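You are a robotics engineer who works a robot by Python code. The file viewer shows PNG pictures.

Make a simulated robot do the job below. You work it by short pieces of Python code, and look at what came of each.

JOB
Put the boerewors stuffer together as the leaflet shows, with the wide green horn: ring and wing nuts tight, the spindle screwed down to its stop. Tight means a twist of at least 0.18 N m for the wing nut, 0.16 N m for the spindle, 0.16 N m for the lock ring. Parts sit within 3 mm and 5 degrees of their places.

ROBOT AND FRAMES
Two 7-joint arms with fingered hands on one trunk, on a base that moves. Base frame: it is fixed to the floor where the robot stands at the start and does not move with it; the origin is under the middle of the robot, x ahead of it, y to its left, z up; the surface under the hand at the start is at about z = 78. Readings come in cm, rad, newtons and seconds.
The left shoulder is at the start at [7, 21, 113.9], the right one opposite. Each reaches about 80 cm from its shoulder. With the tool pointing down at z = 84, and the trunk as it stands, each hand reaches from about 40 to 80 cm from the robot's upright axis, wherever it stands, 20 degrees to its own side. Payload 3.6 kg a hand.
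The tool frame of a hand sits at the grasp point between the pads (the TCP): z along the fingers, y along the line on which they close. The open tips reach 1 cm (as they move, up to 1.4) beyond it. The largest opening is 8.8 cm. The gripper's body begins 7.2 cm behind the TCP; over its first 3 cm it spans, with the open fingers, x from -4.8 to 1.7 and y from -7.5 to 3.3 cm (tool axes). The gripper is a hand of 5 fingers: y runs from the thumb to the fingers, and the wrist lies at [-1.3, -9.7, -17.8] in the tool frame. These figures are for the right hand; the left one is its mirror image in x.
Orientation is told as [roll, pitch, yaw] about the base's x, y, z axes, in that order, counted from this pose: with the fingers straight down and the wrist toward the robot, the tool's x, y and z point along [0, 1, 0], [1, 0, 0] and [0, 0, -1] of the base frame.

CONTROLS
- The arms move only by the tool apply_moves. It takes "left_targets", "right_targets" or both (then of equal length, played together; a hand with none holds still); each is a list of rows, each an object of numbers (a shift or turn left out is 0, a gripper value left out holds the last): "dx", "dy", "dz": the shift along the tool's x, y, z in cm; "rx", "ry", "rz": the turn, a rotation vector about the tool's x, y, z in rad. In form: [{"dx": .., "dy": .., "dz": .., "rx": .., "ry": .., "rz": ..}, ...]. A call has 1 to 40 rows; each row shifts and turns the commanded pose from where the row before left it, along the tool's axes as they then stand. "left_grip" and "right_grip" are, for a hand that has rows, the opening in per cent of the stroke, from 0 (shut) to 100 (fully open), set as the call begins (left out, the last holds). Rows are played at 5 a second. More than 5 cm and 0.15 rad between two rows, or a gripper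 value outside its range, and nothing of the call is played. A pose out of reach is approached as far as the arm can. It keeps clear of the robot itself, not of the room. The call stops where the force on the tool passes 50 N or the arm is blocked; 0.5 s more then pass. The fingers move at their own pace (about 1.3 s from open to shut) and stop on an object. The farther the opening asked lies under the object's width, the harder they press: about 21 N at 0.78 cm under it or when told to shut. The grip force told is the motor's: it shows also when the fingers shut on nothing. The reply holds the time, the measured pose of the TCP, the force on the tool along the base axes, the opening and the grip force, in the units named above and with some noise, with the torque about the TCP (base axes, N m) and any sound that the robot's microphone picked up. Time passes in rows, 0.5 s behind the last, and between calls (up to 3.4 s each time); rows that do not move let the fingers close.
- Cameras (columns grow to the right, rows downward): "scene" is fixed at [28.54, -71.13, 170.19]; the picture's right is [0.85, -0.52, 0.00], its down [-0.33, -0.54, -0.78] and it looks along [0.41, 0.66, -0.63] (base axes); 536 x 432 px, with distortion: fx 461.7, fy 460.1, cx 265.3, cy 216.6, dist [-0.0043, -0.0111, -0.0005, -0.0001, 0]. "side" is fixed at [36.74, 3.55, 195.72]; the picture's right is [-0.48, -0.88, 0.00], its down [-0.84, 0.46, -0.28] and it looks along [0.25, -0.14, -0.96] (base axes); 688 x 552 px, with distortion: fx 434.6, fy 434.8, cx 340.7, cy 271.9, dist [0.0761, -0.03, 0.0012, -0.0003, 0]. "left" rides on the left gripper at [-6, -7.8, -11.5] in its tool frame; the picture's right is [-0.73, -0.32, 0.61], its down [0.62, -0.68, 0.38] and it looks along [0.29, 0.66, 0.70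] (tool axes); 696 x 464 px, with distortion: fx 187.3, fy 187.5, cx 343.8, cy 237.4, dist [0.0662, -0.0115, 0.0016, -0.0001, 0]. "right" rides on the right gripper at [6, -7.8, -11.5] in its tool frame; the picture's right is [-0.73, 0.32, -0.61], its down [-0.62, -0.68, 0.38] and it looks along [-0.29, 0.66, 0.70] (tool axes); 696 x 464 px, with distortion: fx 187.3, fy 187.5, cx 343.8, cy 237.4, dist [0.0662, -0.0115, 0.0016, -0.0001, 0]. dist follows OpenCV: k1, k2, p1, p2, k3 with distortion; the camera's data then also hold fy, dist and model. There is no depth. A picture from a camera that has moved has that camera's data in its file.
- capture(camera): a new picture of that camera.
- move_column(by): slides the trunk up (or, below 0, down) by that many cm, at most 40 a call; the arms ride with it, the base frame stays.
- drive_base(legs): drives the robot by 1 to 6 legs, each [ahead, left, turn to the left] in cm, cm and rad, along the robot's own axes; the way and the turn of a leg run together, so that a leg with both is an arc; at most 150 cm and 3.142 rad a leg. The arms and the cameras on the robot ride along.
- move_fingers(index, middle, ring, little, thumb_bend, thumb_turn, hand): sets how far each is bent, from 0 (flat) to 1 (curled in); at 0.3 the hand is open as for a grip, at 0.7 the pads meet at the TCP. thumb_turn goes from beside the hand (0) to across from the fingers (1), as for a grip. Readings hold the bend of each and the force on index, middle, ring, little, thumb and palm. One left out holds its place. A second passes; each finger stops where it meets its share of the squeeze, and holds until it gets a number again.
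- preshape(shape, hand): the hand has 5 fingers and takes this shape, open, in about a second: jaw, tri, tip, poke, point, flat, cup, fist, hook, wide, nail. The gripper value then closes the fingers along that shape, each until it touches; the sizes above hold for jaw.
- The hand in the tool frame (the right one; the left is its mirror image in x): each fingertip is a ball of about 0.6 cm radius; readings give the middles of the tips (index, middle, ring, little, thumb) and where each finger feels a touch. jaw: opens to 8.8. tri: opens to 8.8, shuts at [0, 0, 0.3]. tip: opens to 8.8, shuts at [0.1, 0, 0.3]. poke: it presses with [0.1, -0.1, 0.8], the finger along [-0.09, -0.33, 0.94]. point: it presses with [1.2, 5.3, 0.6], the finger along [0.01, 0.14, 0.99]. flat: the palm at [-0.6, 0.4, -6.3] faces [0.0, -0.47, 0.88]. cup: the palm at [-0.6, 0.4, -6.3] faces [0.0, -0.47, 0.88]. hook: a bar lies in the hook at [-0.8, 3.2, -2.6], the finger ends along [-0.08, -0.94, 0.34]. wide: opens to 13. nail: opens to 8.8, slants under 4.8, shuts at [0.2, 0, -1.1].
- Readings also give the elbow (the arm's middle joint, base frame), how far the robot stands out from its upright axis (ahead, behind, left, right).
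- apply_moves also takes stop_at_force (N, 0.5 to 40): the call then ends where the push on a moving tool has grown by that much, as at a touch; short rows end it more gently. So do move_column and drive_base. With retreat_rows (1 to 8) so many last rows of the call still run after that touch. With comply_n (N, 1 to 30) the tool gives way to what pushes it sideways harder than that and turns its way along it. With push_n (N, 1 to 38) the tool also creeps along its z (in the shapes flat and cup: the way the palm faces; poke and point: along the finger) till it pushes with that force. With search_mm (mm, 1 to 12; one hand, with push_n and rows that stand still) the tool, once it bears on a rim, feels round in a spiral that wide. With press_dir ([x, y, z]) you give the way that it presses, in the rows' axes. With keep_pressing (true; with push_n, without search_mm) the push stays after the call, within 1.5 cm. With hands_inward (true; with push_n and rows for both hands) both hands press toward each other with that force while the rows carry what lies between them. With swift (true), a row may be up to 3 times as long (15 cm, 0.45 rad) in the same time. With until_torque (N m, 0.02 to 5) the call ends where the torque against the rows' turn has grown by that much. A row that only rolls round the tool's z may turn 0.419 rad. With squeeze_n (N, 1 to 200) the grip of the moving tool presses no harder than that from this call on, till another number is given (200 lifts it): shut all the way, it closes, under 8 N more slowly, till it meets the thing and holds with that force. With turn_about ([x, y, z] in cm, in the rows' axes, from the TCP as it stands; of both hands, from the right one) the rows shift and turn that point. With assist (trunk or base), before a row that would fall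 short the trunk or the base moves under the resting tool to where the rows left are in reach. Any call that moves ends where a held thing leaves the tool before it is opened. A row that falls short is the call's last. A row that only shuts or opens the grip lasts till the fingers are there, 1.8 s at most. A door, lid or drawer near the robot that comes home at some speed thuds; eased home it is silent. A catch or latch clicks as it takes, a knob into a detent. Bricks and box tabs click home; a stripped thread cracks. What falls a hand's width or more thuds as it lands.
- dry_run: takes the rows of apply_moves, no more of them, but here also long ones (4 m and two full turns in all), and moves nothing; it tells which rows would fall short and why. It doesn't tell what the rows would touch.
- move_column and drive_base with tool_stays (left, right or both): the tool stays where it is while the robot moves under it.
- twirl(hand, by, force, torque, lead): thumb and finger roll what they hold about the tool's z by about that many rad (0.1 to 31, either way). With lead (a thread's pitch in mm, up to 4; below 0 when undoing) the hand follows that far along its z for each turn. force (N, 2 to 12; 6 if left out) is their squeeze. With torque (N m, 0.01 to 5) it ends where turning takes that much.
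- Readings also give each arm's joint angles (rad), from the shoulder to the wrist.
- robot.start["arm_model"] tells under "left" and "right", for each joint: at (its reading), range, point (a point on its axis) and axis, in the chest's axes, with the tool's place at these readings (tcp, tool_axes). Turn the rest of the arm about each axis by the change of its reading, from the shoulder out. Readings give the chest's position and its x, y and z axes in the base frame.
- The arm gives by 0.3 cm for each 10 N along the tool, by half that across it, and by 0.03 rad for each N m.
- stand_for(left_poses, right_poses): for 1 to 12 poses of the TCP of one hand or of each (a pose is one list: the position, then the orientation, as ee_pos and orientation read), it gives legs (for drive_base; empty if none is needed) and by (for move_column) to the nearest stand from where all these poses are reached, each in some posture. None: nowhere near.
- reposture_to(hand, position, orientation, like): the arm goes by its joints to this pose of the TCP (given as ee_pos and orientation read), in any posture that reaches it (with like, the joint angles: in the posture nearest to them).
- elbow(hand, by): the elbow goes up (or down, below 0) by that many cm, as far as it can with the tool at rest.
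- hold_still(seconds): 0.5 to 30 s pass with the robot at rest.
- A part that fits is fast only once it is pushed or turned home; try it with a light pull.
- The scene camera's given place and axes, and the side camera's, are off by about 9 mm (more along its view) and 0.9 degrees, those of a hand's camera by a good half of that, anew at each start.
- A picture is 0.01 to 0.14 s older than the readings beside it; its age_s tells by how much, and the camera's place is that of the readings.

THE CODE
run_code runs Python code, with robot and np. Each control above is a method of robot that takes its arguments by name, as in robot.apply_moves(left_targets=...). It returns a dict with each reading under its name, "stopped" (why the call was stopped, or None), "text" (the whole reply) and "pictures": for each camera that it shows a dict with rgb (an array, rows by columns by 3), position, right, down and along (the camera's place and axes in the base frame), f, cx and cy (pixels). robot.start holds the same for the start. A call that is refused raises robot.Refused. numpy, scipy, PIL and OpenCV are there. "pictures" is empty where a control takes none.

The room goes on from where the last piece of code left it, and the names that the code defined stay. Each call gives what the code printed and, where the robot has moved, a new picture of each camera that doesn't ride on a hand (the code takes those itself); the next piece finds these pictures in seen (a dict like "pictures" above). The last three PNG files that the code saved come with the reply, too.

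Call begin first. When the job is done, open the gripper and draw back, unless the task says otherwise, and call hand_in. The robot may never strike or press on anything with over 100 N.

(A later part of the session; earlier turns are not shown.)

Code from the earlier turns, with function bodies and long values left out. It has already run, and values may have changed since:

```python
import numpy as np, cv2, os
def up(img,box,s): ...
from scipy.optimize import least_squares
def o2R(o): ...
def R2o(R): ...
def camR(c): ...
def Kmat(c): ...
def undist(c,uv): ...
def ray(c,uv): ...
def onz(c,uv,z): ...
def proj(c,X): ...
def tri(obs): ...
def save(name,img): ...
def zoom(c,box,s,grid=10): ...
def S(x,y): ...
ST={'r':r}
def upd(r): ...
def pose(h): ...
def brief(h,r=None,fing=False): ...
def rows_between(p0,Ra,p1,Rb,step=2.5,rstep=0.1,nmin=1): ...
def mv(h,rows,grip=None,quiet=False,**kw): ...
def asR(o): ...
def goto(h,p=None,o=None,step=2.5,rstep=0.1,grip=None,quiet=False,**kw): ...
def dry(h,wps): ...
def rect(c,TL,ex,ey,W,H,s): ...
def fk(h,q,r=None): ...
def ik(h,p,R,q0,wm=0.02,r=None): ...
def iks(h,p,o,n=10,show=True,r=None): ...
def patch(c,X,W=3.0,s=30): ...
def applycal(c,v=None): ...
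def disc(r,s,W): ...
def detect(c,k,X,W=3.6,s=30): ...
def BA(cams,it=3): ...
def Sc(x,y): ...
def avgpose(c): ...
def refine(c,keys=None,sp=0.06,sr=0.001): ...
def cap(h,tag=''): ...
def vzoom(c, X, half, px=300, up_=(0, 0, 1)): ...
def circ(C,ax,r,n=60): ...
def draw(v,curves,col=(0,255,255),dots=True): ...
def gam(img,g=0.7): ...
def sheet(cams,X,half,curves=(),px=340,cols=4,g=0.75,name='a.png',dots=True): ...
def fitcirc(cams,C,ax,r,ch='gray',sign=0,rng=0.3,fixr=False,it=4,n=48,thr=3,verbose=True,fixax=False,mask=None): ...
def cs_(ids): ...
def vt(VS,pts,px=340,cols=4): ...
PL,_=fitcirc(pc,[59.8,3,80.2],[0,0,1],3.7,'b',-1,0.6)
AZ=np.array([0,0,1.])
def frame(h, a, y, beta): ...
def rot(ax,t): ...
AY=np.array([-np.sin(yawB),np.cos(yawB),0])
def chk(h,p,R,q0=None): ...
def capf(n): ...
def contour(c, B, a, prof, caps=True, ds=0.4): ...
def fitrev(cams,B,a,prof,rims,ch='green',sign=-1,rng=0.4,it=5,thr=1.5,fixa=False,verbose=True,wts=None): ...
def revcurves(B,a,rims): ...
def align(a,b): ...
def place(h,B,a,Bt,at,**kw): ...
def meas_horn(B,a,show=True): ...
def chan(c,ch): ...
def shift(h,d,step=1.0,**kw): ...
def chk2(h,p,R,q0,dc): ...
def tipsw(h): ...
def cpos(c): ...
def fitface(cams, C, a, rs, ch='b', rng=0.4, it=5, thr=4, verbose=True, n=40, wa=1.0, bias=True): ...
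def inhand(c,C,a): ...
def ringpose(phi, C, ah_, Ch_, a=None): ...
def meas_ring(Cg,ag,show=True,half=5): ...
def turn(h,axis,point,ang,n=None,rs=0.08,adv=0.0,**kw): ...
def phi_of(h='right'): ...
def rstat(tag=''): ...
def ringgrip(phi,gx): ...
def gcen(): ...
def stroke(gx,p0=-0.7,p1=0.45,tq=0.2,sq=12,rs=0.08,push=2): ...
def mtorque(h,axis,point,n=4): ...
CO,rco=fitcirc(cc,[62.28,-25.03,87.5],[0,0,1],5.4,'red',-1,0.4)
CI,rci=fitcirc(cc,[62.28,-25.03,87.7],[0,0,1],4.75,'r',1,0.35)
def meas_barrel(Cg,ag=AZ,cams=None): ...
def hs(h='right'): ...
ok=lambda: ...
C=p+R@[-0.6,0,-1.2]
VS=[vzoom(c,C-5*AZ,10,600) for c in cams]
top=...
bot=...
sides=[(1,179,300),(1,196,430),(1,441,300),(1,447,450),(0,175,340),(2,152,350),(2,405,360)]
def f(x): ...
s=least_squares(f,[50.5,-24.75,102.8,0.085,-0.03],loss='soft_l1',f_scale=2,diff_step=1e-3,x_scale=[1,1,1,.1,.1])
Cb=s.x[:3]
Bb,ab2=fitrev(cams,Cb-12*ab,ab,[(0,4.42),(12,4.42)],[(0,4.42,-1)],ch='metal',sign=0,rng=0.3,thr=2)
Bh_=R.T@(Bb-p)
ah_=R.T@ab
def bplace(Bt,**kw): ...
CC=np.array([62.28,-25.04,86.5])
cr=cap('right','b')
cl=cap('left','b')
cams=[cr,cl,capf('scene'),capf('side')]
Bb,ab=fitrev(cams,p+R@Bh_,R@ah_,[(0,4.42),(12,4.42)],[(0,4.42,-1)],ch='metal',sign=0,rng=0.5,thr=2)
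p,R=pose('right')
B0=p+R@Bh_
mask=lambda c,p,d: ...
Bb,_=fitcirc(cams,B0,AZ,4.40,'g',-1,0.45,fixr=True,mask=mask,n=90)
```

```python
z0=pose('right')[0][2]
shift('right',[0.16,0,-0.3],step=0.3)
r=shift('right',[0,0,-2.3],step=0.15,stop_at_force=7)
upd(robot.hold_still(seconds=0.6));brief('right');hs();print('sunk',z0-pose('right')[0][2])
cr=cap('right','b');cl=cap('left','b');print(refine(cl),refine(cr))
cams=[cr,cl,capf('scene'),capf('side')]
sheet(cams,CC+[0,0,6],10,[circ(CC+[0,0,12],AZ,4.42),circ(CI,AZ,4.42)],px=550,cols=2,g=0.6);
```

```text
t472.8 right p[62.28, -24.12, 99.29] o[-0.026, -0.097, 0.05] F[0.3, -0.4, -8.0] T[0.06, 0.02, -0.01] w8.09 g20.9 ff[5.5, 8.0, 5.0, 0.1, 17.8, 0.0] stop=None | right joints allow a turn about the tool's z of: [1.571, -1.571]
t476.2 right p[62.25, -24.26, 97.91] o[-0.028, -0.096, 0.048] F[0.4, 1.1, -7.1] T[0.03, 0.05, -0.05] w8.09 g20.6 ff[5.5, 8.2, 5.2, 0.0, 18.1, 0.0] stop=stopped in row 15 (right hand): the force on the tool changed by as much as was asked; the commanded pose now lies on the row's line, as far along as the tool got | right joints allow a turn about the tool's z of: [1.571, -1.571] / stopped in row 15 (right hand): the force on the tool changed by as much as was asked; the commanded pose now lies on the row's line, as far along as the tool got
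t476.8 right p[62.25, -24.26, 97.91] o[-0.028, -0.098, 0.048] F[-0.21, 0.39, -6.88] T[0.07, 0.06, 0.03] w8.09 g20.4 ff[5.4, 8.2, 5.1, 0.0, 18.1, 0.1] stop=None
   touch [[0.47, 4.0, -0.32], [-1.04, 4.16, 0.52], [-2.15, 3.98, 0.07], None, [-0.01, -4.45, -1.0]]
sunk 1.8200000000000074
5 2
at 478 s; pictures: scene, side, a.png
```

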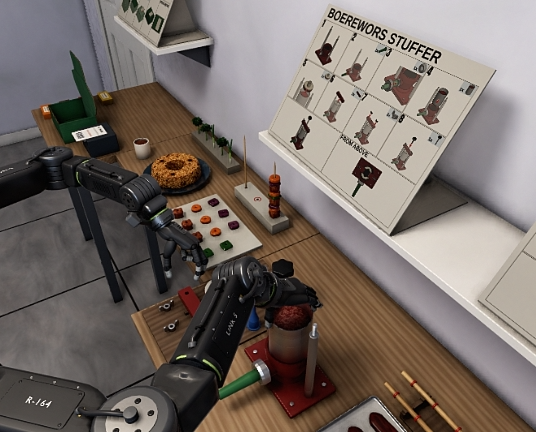

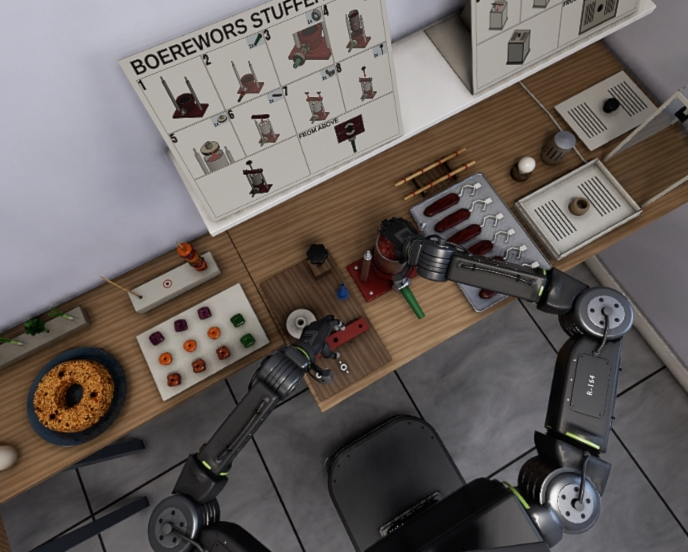

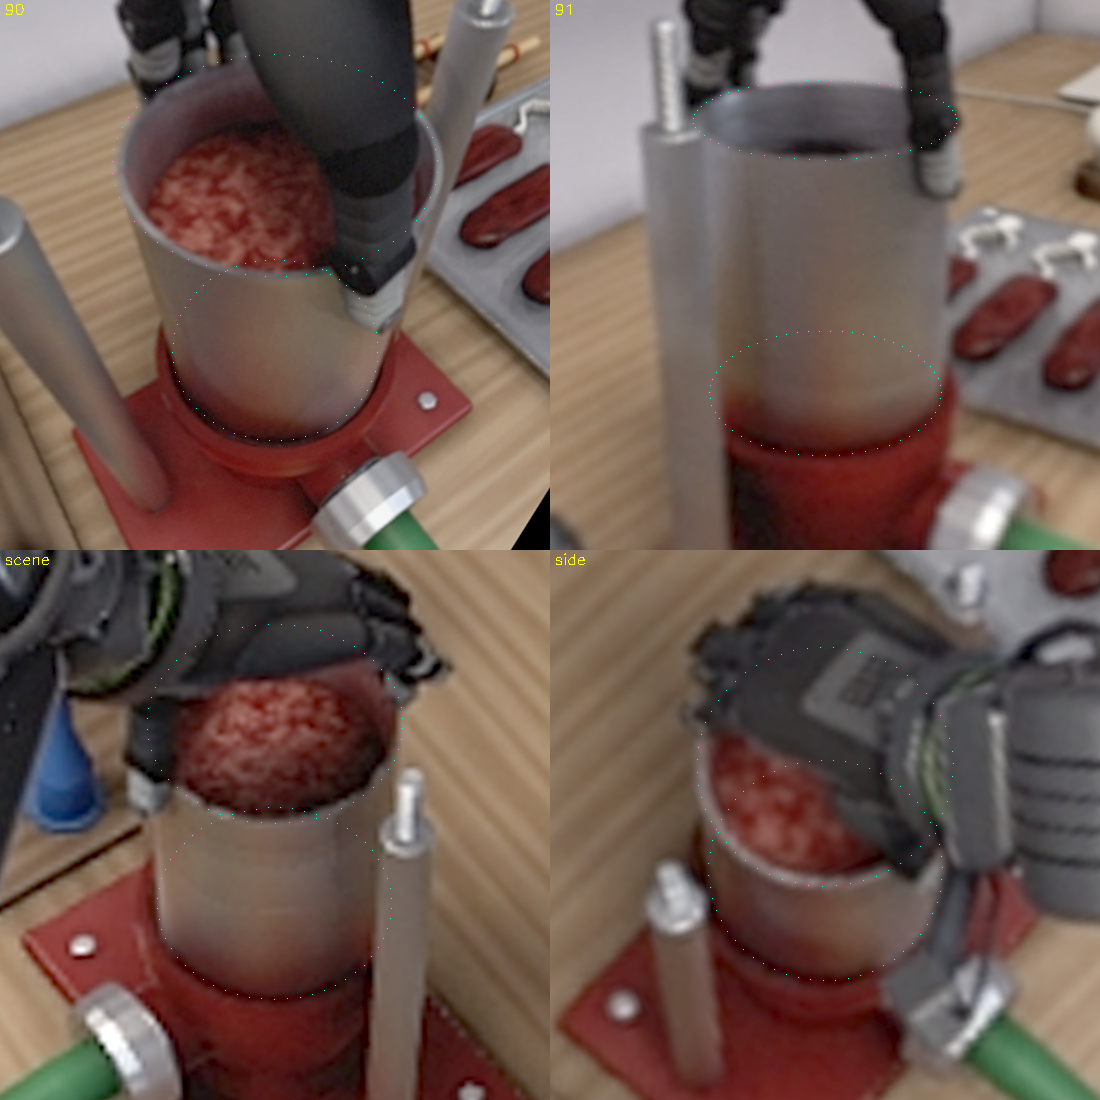

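```python
shift('right',[0,0,-0.3],step=0.1);upd(robot.hold_still(seconds=0.6));brief('right')
mv('right',[{},{}],grip=0,squeeze_n=6)
mv('right',[{},{},{}],grip=84);brief('right',fing=True)
shift('right',[0,0,9],step=1.0)
goto('right',[60,-28,110],[0.1,0,0.6])
cr=cap('right','b');cl=cap('left','b');print(refine(cl),refine(cr))
cams=[cr,cl,capf('scene'),capf('side')]
BT2,rb2=fitcirc(cams,CC+[0,0,12],AZ,4.45,'b',-1,0.3)
BT3,rb3=fitcirc(cams,CC+[0,0,12],AZ,4.2,'b',1,0.2)
sheet(cams,CC+[0,0,11],8,[circ(CC+[0,0,12],AZ,4.42),circ(CC+[0,0,9.4],AZ,4.2)],px=550,cols=2,g=0.7);
```

```text
t478.4 right p[62.3, -24.29, 97.88] o[-0.028, -0.098, 0.048] F[2.2, 0.1, -3.0] T[0.06, 0.1, 0.01] w8.08 g20.6 ff[6.1, 8.3, 5.3, 0.1, 17.7, 0.0] stop=None | right joints allow a turn about the tool's z of: [1.571, -1.571]
t479.0 right p[62.3, -24.24, 97.81] o[-0.028, -0.098, 0.048] F[1.26, -0.94, -1.52] T[0.04, 0.06, 0.0] w8.08 g21.2 ff[6.5, 8.2, 5.4, 0.0, 17.7, 0.1] stop=None
t480.0 right p[62.25, -24.26, 97.76] o[-0.029, -0.096, 0.048] F[-0.56, -0.45, -1.12] T[0.0, 0.08, -0.02] w8.1 g6.4 ff[2.3, 4.0, 1.6, 0.0, 6.5, 0.1] stop=None | right joints allow a turn about the tool's z of: [1.571, -1.571]
t483.7 right p[62.26, -24.18, 97.9] o[-0.029, -0.098, 0.048] F[-0.08, -0.2, -0.81] T[0.0, 0.01, -0.01] w10.92 g0.1 ff[0.1, 0.0, 0.0, 0.1, 0.0, 0.1] stop=None | right joints allow a turn about the tool's z of: [1.571, -1.571]
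t483.7 right p[62.26, -24.18, 97.9] o[-0.029, -0.098, 0.048] F[-0.08, -0.2, -0.81] T[0.0, 0.01, -0.01] w10.92 g0.1 ff[0.1, 0.0, 0.0, 0.1, 0.0, 0.1] stop=None | right joints allow a turn about the tool's z of: [1.571, -1.571]
   tips[[0.5, 6.0, -0.36], [-0.85, 5.98, -0.31], [-2.35, 6.1, -0.63], [-3.61, 5.78, -2.39], [0.05, -6.15, -0.51]] bend[0.22, 0.23, 0.21, 0.13, 0.0, 1.0] q[1.716, 0.916, -1.758, 1.702, 1.052, -0.986, 0.923] elbow[27.8, -43.66, 117.23]
t486.0 right p[62.38, -24.29, 106.52] o[-0.029, -0.098, 0.048] F[0.4, -0.4, 0.2] T[-0.01, 0.01, 0.01] w10.92 g0.0 ff[0.0, 0.1, 0.0, 0.0, 0.0, 0.1] stop=None | right joints allow a turn about the tool's z of: [1.396, -1.396]
t487.7 right p[60.16, -28.0, 110.01] o[0.109, 0.001, 0.603] F[0.0, -1.1, -0.3] T[-0.01, -0.04, -0.01] w10.92 g0.1 ff[0.1, 0.0, 0.1, 0.1, 0.0, 0.0] stop=None | right joints allow a turn about the tool's z of: [1.745, -0.524]
5 8
C [ 62.294 -25.042  98.484] r 4.462 n 131 med 0.16
C [ 62.275 -25.058  98.495] r 4.143 n 140 med 0.20
at 489 s; pictures: scene, side, a.png
```

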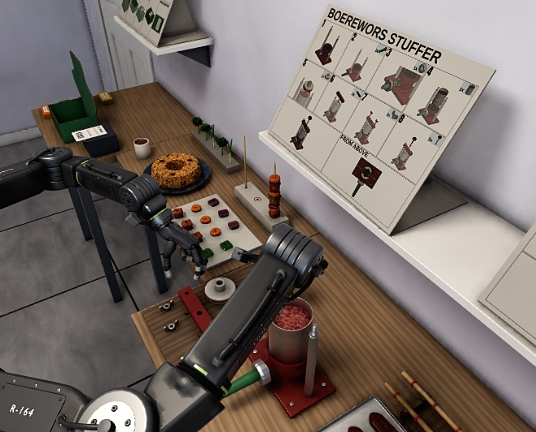

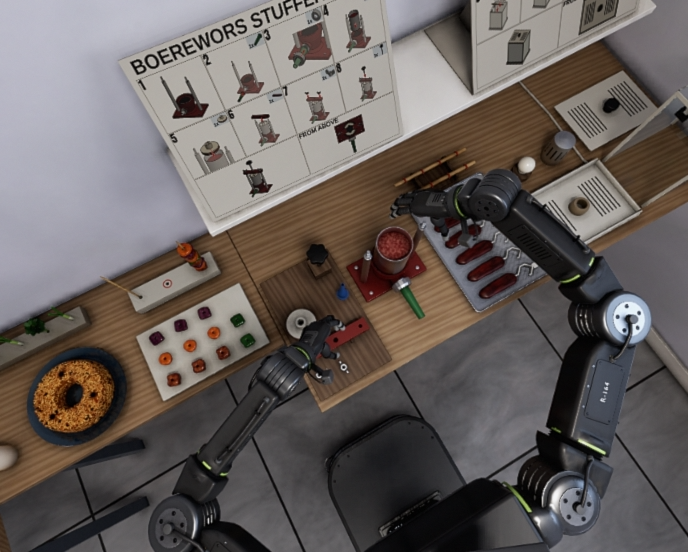

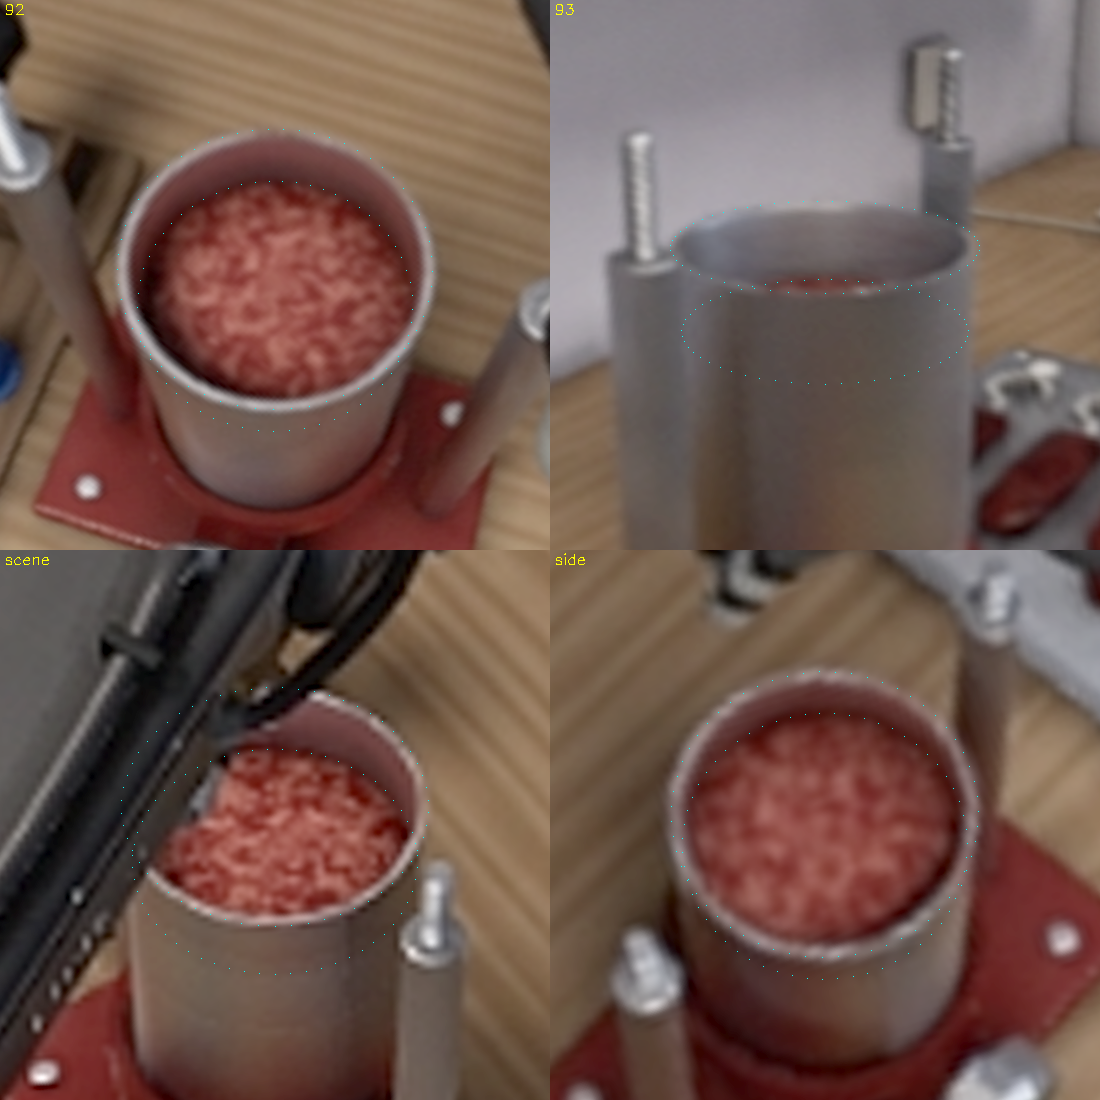

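```python
goto('left',[47,22,102],[-0.4,0,-0.4])
upd(robot.preshape(shape='tri',hand='right'))
Rq=o2R([0,0,0.3]);HUB=np.array([59.515,3.27,82.58])
pP=HUB+[0,0,-0.95]-Rq@np.array([0,0,0.3])
goto('right',[54,-18,112],Rq,grip=48)
goto('right',[57,0,100],Rq)
goto('right',pP+[0,0,3],Rq)
cr=cap('right','p');cl=cap('left','p');print(refine(cr),refine(cl),cpos(cr)[0],pP)
cams=[cr,cl,capf('scene'),capf('side')]
PLc,_=fitcirc(cams[:2]+[cams[3]],PL,AZ,4.03,'b',-1,0.4)
sheet(cams,HUB,6,[circ(PL,AZ,4.03),circ(HUB,AZ,1.3)]+[circ(t,AZ,0.6,16) for t in tipsw('right')[[0,1,4]]],px=500,cols=2,g=0.7);
```

```text
t491.3 left p[47.01, 22.12, 101.94] o[-0.406, -0.002, -0.401] F[-0.3, 0.6, 0.3] T[0.0, -0.01, -0.03] w4.7 g0.0 ff[0.0, 0.1, 0.0, 0.1, 0.0, 0.0] stop=None | left joints allow a turn about the tool's z of: [1.222, -1.92]
t494.1 right p[54.11, -18.05, 111.97] o[0.0, 0.0, 0.299] F[0.2, 0.1, 0.3] T[-0.01, 0.02, -0.02] w4.18 g0.0 ff[0.0, 0.0, 0.0, 0.0, 0.0, 0.0] stop=None | right joints allow a turn about the tool's z of: [1.396, -1.396]
t497.1 right p[57.01, 0.04, 99.9] o[-0.002, 0.001, 0.299] F[0.0, 0.8, 0.0] T[-0.01, 0.03, -0.03] w4.18 g0.0 ff[0.0, 0.1, 0.0, 0.0, 0.1, 0.1] stop=None | right joints allow a turn about the tool's z of: [1.396, -1.571]
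t499.0 right p[59.45, 3.19, 84.83] o[-0.003, 0.001, 0.298] F[0.2, 0.6, -0.8] T[0.02, 0.02, 0.0] w4.18 g0.1 ff[0.0, 0.0, 0.0, 0.0, 0.0, 0.0] stop=None | right joints allow a turn about the tool's z of: [1.396, -0.524]
3 5 [59.486  3.344 84.953] [59.515  3.27  81.93 ]
C [59.613  3.225 80.218] r 4.056 n 113 med 0.15
at 500 s; pictures: scene, side, a.png
```

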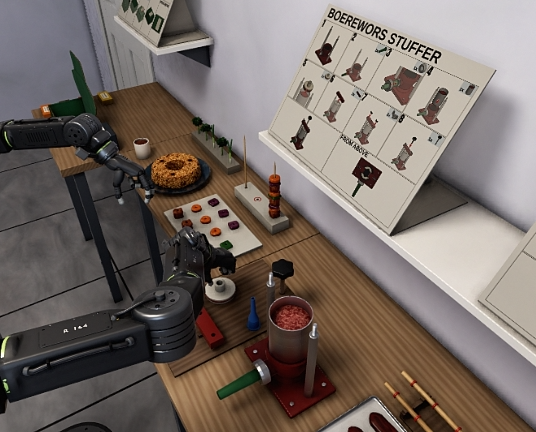

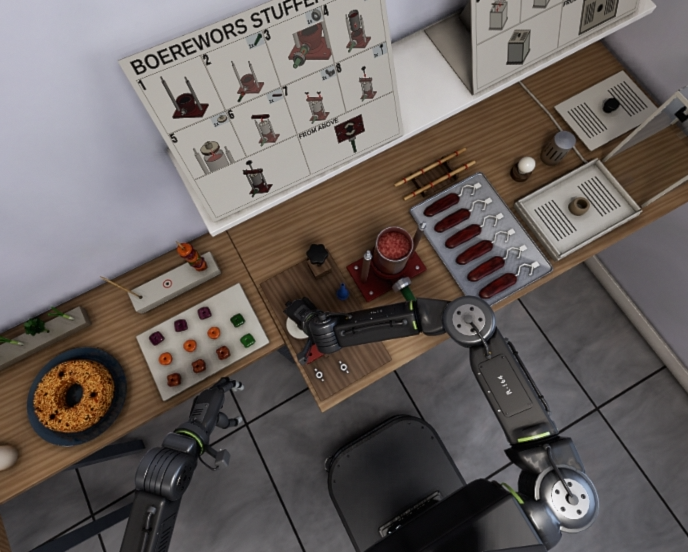

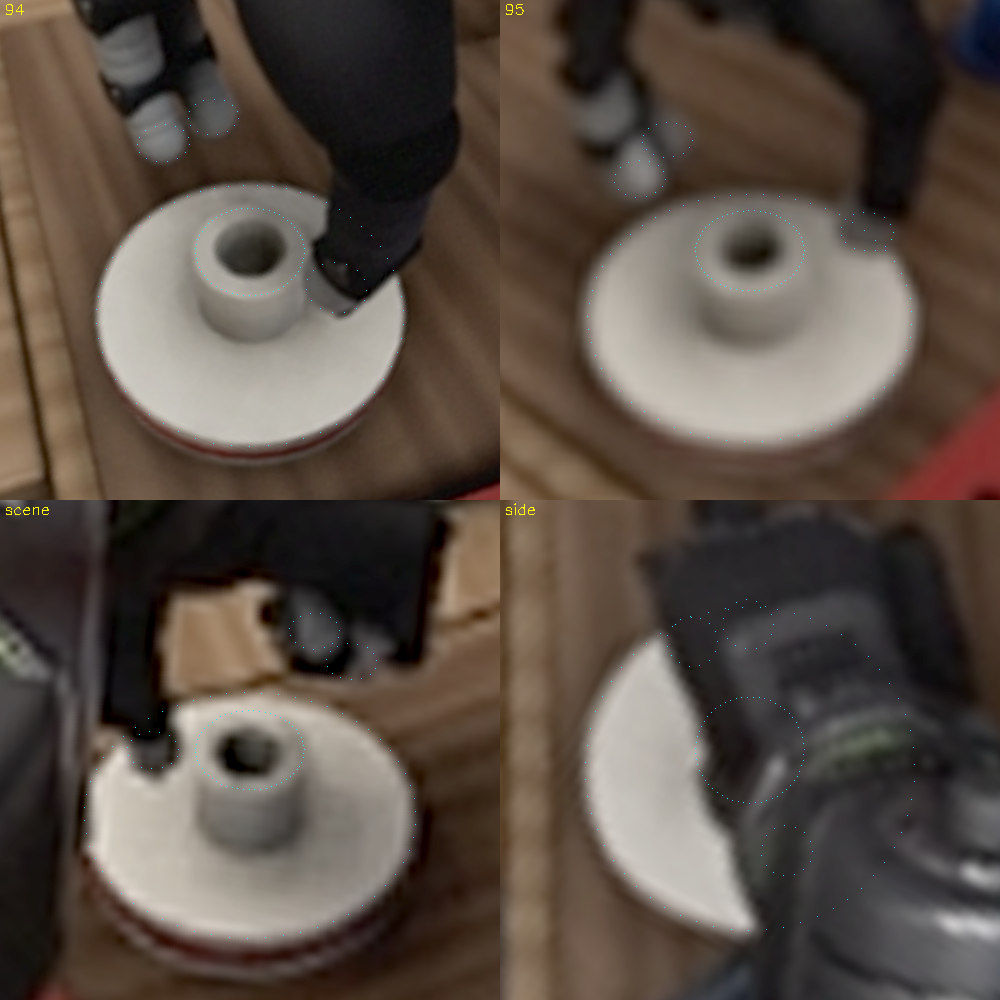

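```python
r=goto('right',pP,Rq,step=0.5,stop_at_force=3)
mv('right',[{},{},{}],grip=0,squeeze_n=5,quiet=True)
mv('right',[{},{}],grip=0,squeeze_n=11);hs()
shift('right',[0,0,2],step=0.5)
cr=cap('right','p');cl=cap('left','p');refine(cr);refine(cl);brief('right',fing=True)
C,a=fitface([cr,cl,capf('scene')],PL+[0,0,2],AZ,[(4.03,-1),(0.81,1,2.24)],rng=0.35);Ch,ah=inhand(cr,C,a);print(Ch,ah)
if ST['r']['right_finger forces'][4]>5:
    goto('right',[57,-2,100],Rq,step=2)
    goto('right',[56,-12,110],Rq,step=2)
    goto('right',[62.3,-25,109],[0,0,0.15],step=2)
    goto('left',[50,-4,104],[-0.5,0,-0.6])
    p,R=pose('right');BTc=np.array([62.29,-25.05,98.49])
    place('right',p+R@Ch,R@ah,BTc+[0,0,1.57+0.7],AZ,step=1,rstep=0.03)
    cr=cap('right','p');cl=cap('left','p');print(refine(cr),refine(cl));p,R=cpos(cr)
    cams=[cr,cl,capf('scene'),capf('side')]
    C,a=fitface(cams,p+R@Ch,R@ah,[(4.03,-1),(0.81,1,2.24)],rng=0.35);print(inhand(cr,C,a))
    sheet(cams,BTc+[0,0,1],7,[circ(C,a,4.03),circ(C+2.24*a,a,0.81),circ(BTc,AZ,4.42)],px=550,cols=2,g=0.7);
```

```text
t501.6 right p[59.63, 3.27, 82.07] o[-0.003, -0.001, 0.298] F[-1.5, 0.2, 0.1] T[0.02, 0.02, -0.02] w4.18 g0.1 ff[0.0, 0.0, 0.0, 0.1, 0.0, 0.1] stop=None | right joints allow a turn about the tool's z of: [1.396, -0.524]
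t504.4 right p[59.63, 3.27, 82.11] o[0.0, -0.002, 0.3] F[-0.14, -0.19, 0.4] T[0.01, -0.05, 0.0] w1.68 g11.1 ff[7.6, 3.9, 0.0, 0.0, 10.9, 0.1] stop=None | right joints allow a turn about the tool's z of: [1.396, -0.524]
   touch [[0.72, 1.01, 0.36], [-0.58, 0.85, 0.26], None, None, [0.06, -1.53, 0.21]]
t505.6 right p[59.66, 3.29, 83.91] o[-0.002, -0.002, 0.302] F[-0.4, -0.2, -1.8] T[0.02, 0.0, 0.0] w1.54 g10.8 ff[8.0, 3.4, 0.1, 0.0, 11.2, 0.1] stop=None | right joints allow a turn about the tool's z of: [1.396, -0.524]
t506.6 right p[59.68, 3.26, 83.91] o[-0.002, 0.0, 0.3] F[-0.07, -0.21, -0.81] T[0.03, 0.01, -0.01] w1.53 g11.2 ff[8.3, 2.8, 0.0, 0.1, 11.4, 0.0] stop=None
   tips[[0.96, 1.28, 0.43], [-0.82, 1.17, 0.25], [-2.19, -0.41, -5.54], [-3.09, -0.49, -5.92], [-0.09, -1.93, 0.32]] bend[0.62, 0.64, 1.0, 1.0, 0.59, 1.0] q[1.499, 0.225, -1.887, 1.398, 0.913, -0.895, 1.213] elbow[37.3, -25.23, 111.35]
C [59.338  3.306 82.208] a [0.    0.028 1.   ] n [73, 76, 76] med 0.26 bias [-0.134  0.217  0.002]
[-0.04  -0.325  1.756] [ 0.025  0.009 -1.   ]
t509.0 right p[56.95, -2.02, 100.11] o[0.008, 0.002, 0.306] F[0.2, 0.8, -1.5] T[0.06, 0.0, -0.03] w1.51 g10.8 ff[9.5, 3.6, 0.0, 0.0, 11.8, 0.0] stop=None | right joints allow a turn about the tool's z of: [1.571, -1.571]
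t511.1 right p[55.93, -11.96, 110.03] o[-0.007, -0.003, 0.299] F[-0.3, -0.5, -1.4] T[-0.01, 0.0, -0.05] w1.52 g10.7 ff[9.6, 2.7, 0.0, 0.1, 11.3, 0.0] stop=None | right joints allow a turn about the tool's z of: [1.396, -1.396]
t514.1 right p[62.41, -25.04, 108.91] o[0.003, 0.009, 0.149] F[-0.3, -0.1, -1.3] T[0.02, 0.01, 0.0] w1.51 g11.6 ff[9.3, 3.0, 0.0, 0.0, 11.4, 0.1] stop=None | right joints allow a turn about the tool's z of: [1.222, -1.047]
t516.9 left p[50.06, -4.24, 103.75] o[-0.492, 0.006, -0.603] F[-0.7, 0.6, 1.1] T[-0.05, 0.0, 0.01] w4.7 g0.0 ff[0.1, 0.0, 0.1, 0.1, 0.0, 0.0] stop=None | left joints allow a turn about the tool's z of: [1.396, -1.92]
t519.6 right p[62.42, -24.83, 102.73] o[0.027, -0.016, 0.15] F[0.9, -0.2, -1.1] T[0.0, -0.01, 0.01] w1.54 g11.6 ff[9.3, 2.9, 0.0, 0.1, 11.2, 0.0] stop=None | right joints allow a turn about the tool's z of: [1.396, -1.222]
4 6
C [ 62.309 -24.902 100.848] a [ 0.003 -0.032  0.999] n [73, 72, 77, 71] med 0.26 bias [-0.464  0.244 -0.042  0.057]
(array([-0.03 , -0.345,  1.703]), array([-0.006,  0.015, -1.   ]))
at 521 s; pictures: scene, side, a.png
```

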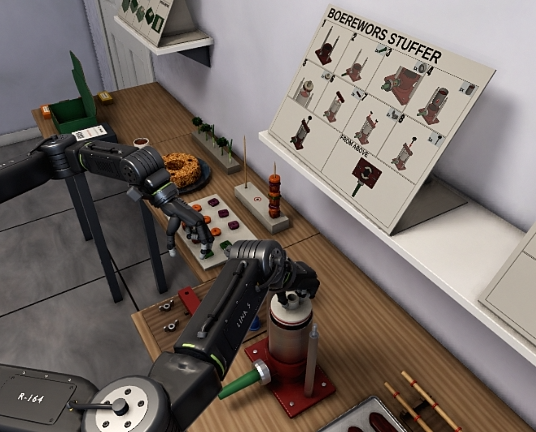

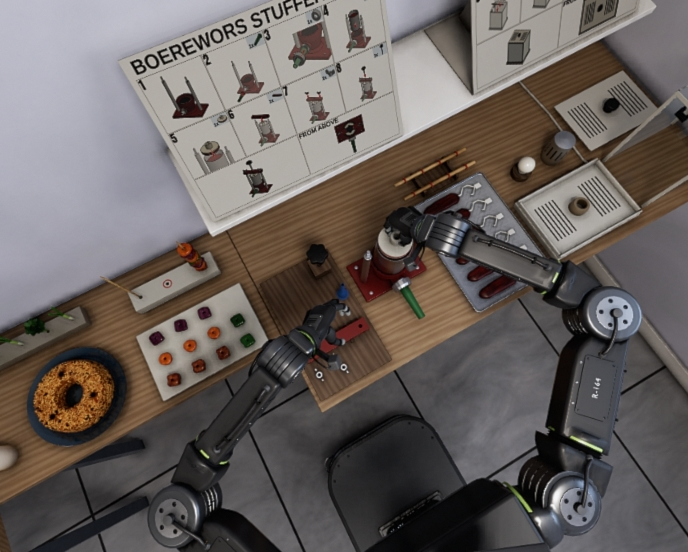

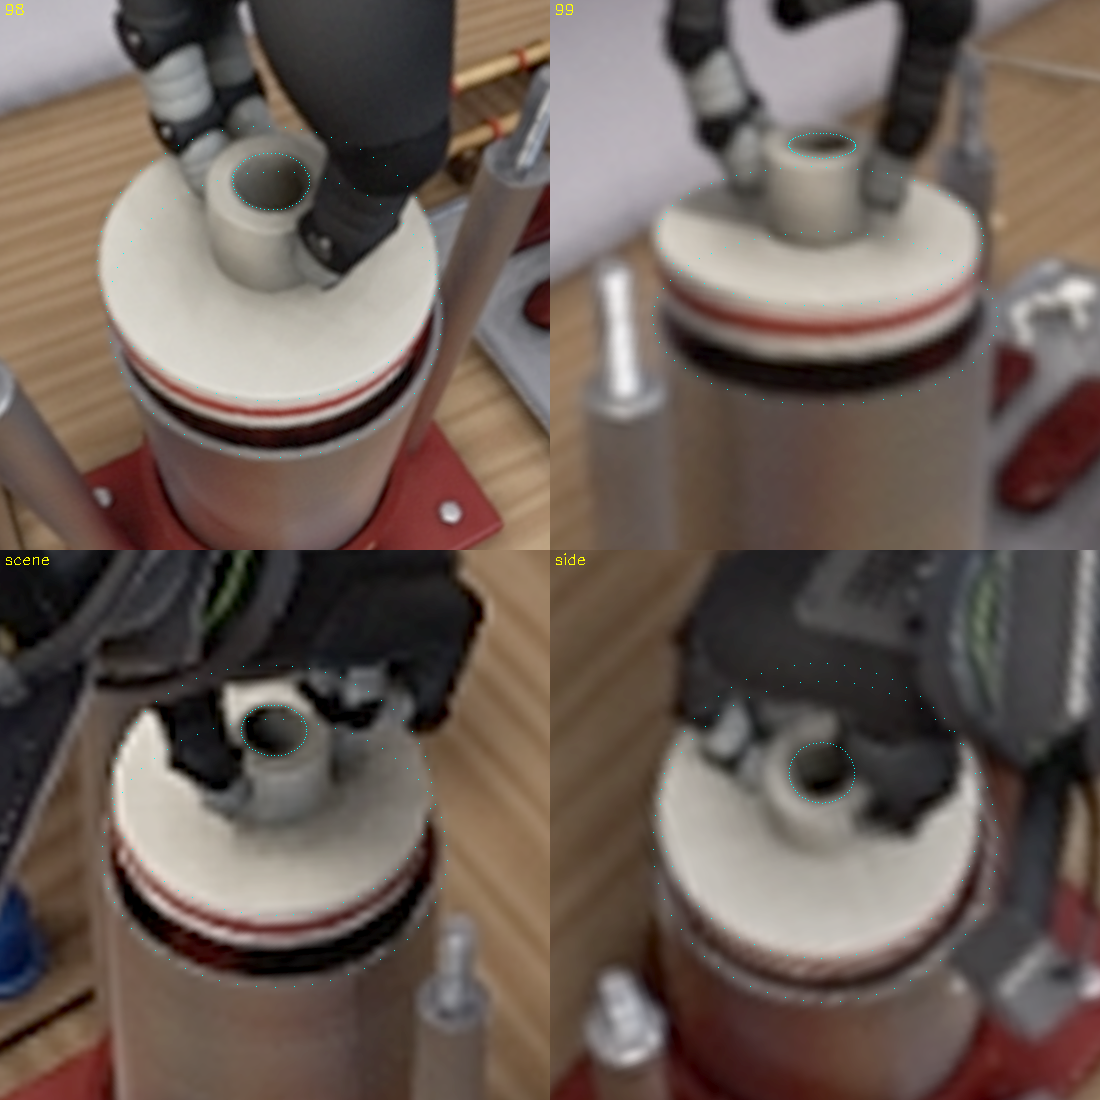

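```python
place('right',C,a,BTc+[0,0,1.57+0.4],AZ,step=0.3,rstep=0.015)
cr=cap('right','p');cl=cap('left','p');refine(cr);refine(cl)
cams=[cr,cl,capf('scene'),capf('side')]
C,a=fitface(cams,BTc+[0,0,1.97],AZ,[(4.03,-1),(0.81,1,2.24)],rng=0.3)
e=BTc[:2]-C[:2]
if np.linalg.norm(e)>0.08: shift('right',np.r_[e,-0.1])
z0=pose('right')[0][2]
r=shift('right',[0,0,-3.5],step=0.15,stop_at_force=4);print('sunk',z0-pose('right')[0][2])
cr=cap('right','p');cl=cap('left','p');refine(cr);refine(cl);p,R=cpos(cr);brief('right')
cams=[cr,cl,capf('scene'),capf('side')]
C=p+R@[-0.03,-0.345,1.72];print(C)
sheet(cams,BTc,7,[circ(C,AZ,4.03),circ(C+2.24*AZ,AZ,0.81),circ(BTc,AZ,4.42)],px=500,cols=2,g=0.7);
```

```text
t521.5 right p[62.62, -24.92, 102.18] o[-0.007, -0.011, 0.15] F[0.0, 0.3, -0.8] T[0.02, -0.03, -0.03] w1.54 g11.1 ff[9.3, 2.7, 0.0, 0.1, 11.2, 0.0] stop=None | right joints allow a turn about the tool's z of: [1.396, -1.222]
C [ 62.274 -24.997 100.439] a [0.004 0.005 1.   ] n [73, 75, 73, 67] med 0.30 bias [-0.329  0.171 -0.134  0.072]
t527.7 right p[62.68, -25.02, 99.26] o[-0.007, -0.011, 0.151] F[0.2, -0.5, 0.9] T[0.0, 0.04, 0.01] w1.55 g11.6 ff[9.5, 2.4, 0.1, 0.0, 11.7, 0.0] stop=stopped in row 23 (right hand): the force on the tool changed by as much as was asked; the commanded pose now lies on the row's line, as far along as the tool got | right joints allow a turn about the tool's z of: [1.571, -1.222] / stopped in row 23 (right hand): the force on the tool changed by as much as was asked; the commanded pose now lies on the row's line, as far along as the tool got
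sunk 2.9200000000000017
t528.7 right p[62.68, -25.02, 99.26] o[-0.007, -0.011, 0.15] F[-0.12, 0.0, 1.21] T[0.03, -0.01, -0.04] w1.55 g11.0 ff[9.7, 2.5, 0.1, 0.0, 11.6, 0.1] stop=None
[ 62.338 -25.079  97.597]
at 529 s; pictures: scene, side, a.png
```

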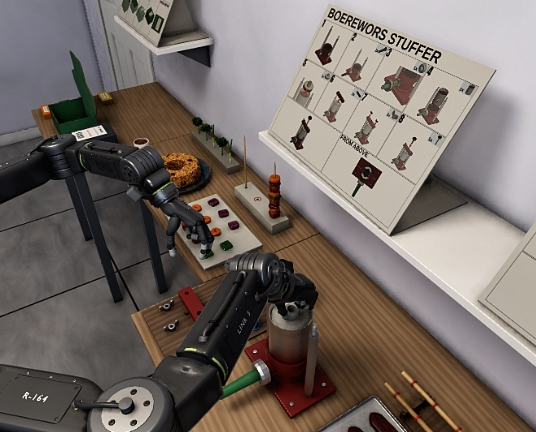

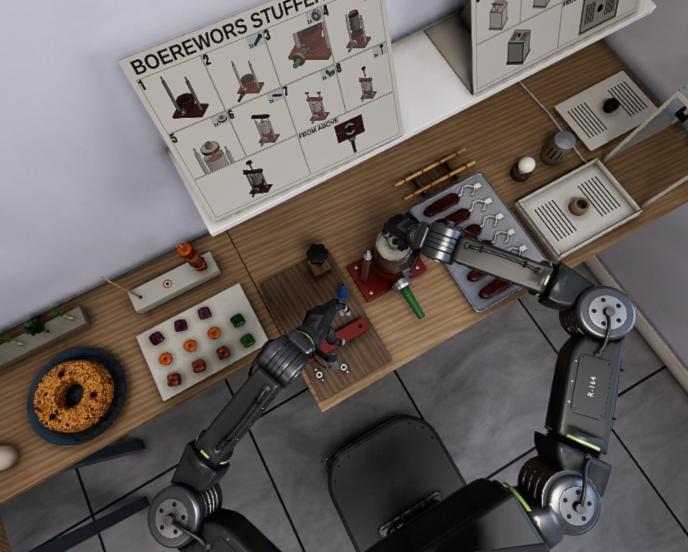

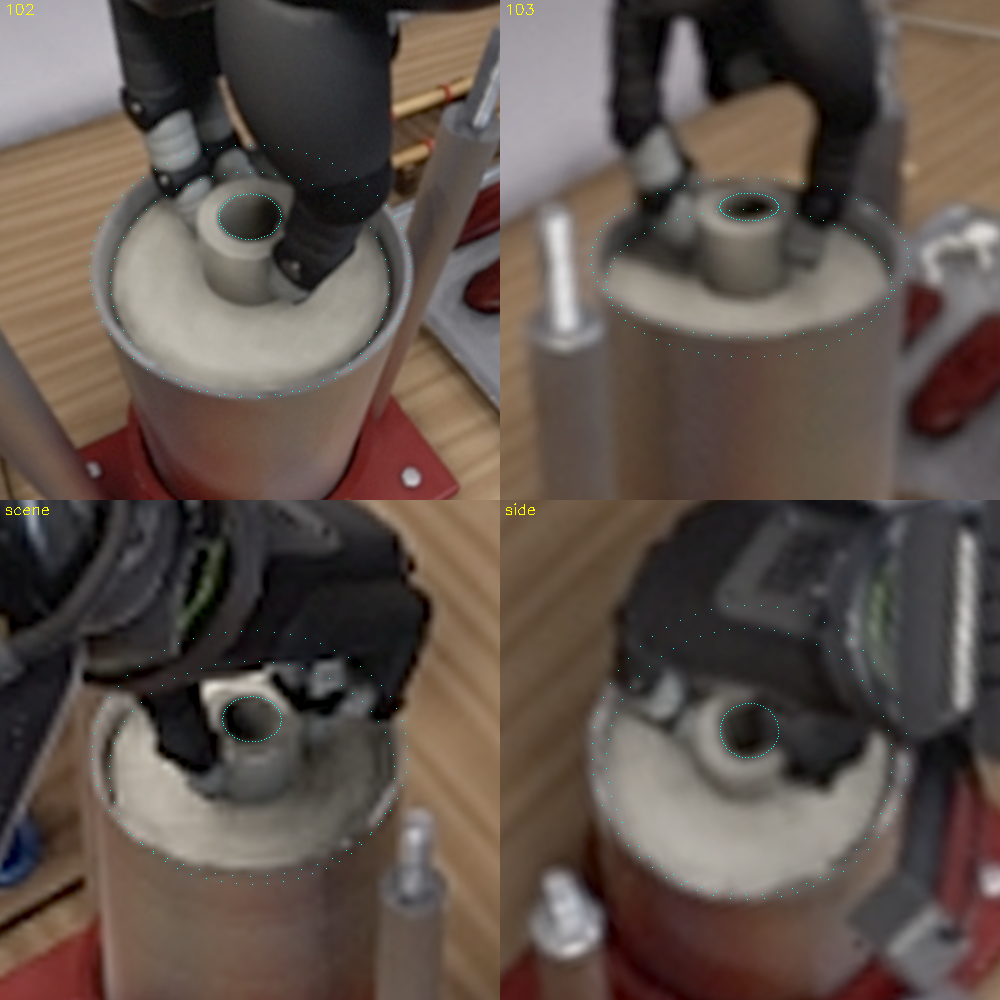

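```python
mv('right',[{},{}],grip=42)
shift('right',[0,0,9],step=1.0)
pc=[]
for p,o in [([60,-26,110],[0,0,0.4]),([57,-38,108],[0,0,0.3]),([56,-34,105],[0.1,-0.4,0.7])]:
    goto('right',p,o,quiet=True);c=cap('right','post');print(refine(c),c.get('dv'));pc.append(c)
cl=cap('left','post');refine(cl);pc+= [cl,capf('scene'),capf('side')]
C,a=fitface([pc[0],pc[1],pc[2],pc[3],pc[5]],BTc+[0,0,-0.95],AZ,[(0.81,1,2.24),(4.44,-1,0.95)],rng=0.3)
HUB2,_=fitcirc(pc,BTc+[0,0,1.3],AZ,0.81,'b',1,0.3)
PLg=CC+7.5*AY;PRg=CC-7.5*AY
VL=sheet(pc+cs_([4,5,7,12,14,22]),[PLg[0],PLg[1],101.5],3,[circ([PLg[0],PLg[1],100],AZ,0.85,30),circ([PLg[0],PLg[1],103.1],AZ,0.35,16)],name='a.png')
VR=sheet(pc+cs_([4,5,7,12,14,22]),[PRg[0],PRg[1],101.5],3,[circ([PRg[0],PRg[1],100],AZ,0.85,30),circ([PRg[0],PRg[1],103.1],AZ,0.35,16)],name='b.png');print(PLg,PRg)
```

```text
t530.1 right p[62.69, -25.03, 99.23] o[-0.007, -0.011, 0.15] F[0.0, -0.2, 0.36] T[-0.02, -0.01, -0.03] w3.69 g0.1 ff[0.0, 0.0, 0.1, 0.0, 0.0, 0.0] stop=None | right joints allow a turn about the tool's z of: [1.571, -1.222]
t532.7 right p[62.52, -24.95, 108.18] o[-0.009, -0.011, 0.151] F[0.3, -0.4, 0.1] T[-0.02, 0.02, 0.02] w3.72 g0.1 ff[0.0, 0.0, 0.0, 0.0, 0.1, 0.0] stop=None | right joints allow a turn about the tool's z of: [1.396, -1.047]
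6 [-0.031 -0.018 -0.019 -0.    -0.     0.001]
4 [ 0.014  0.021 -0.012 -0.    -0.     0.   ]
6 [-0.029 -0.004  0.019 -0.    -0.     0.   ]
C [ 62.305 -25.038  97.549] a [ 0.011 -0.008  1.   ] n [80, 80, 71, 80, 80] med 0.19 bias [ 0.057 -0.104 -0.013  0.255  0.1  ]
C [ 62.358 -25.046  99.782] r 0.829 n 275 med 0.23
[ 62.19  -17.541  86.5  ] [ 62.37  -32.539  86.5  ]
at 540 s; pictures: scene, side, a.png, b.png
```

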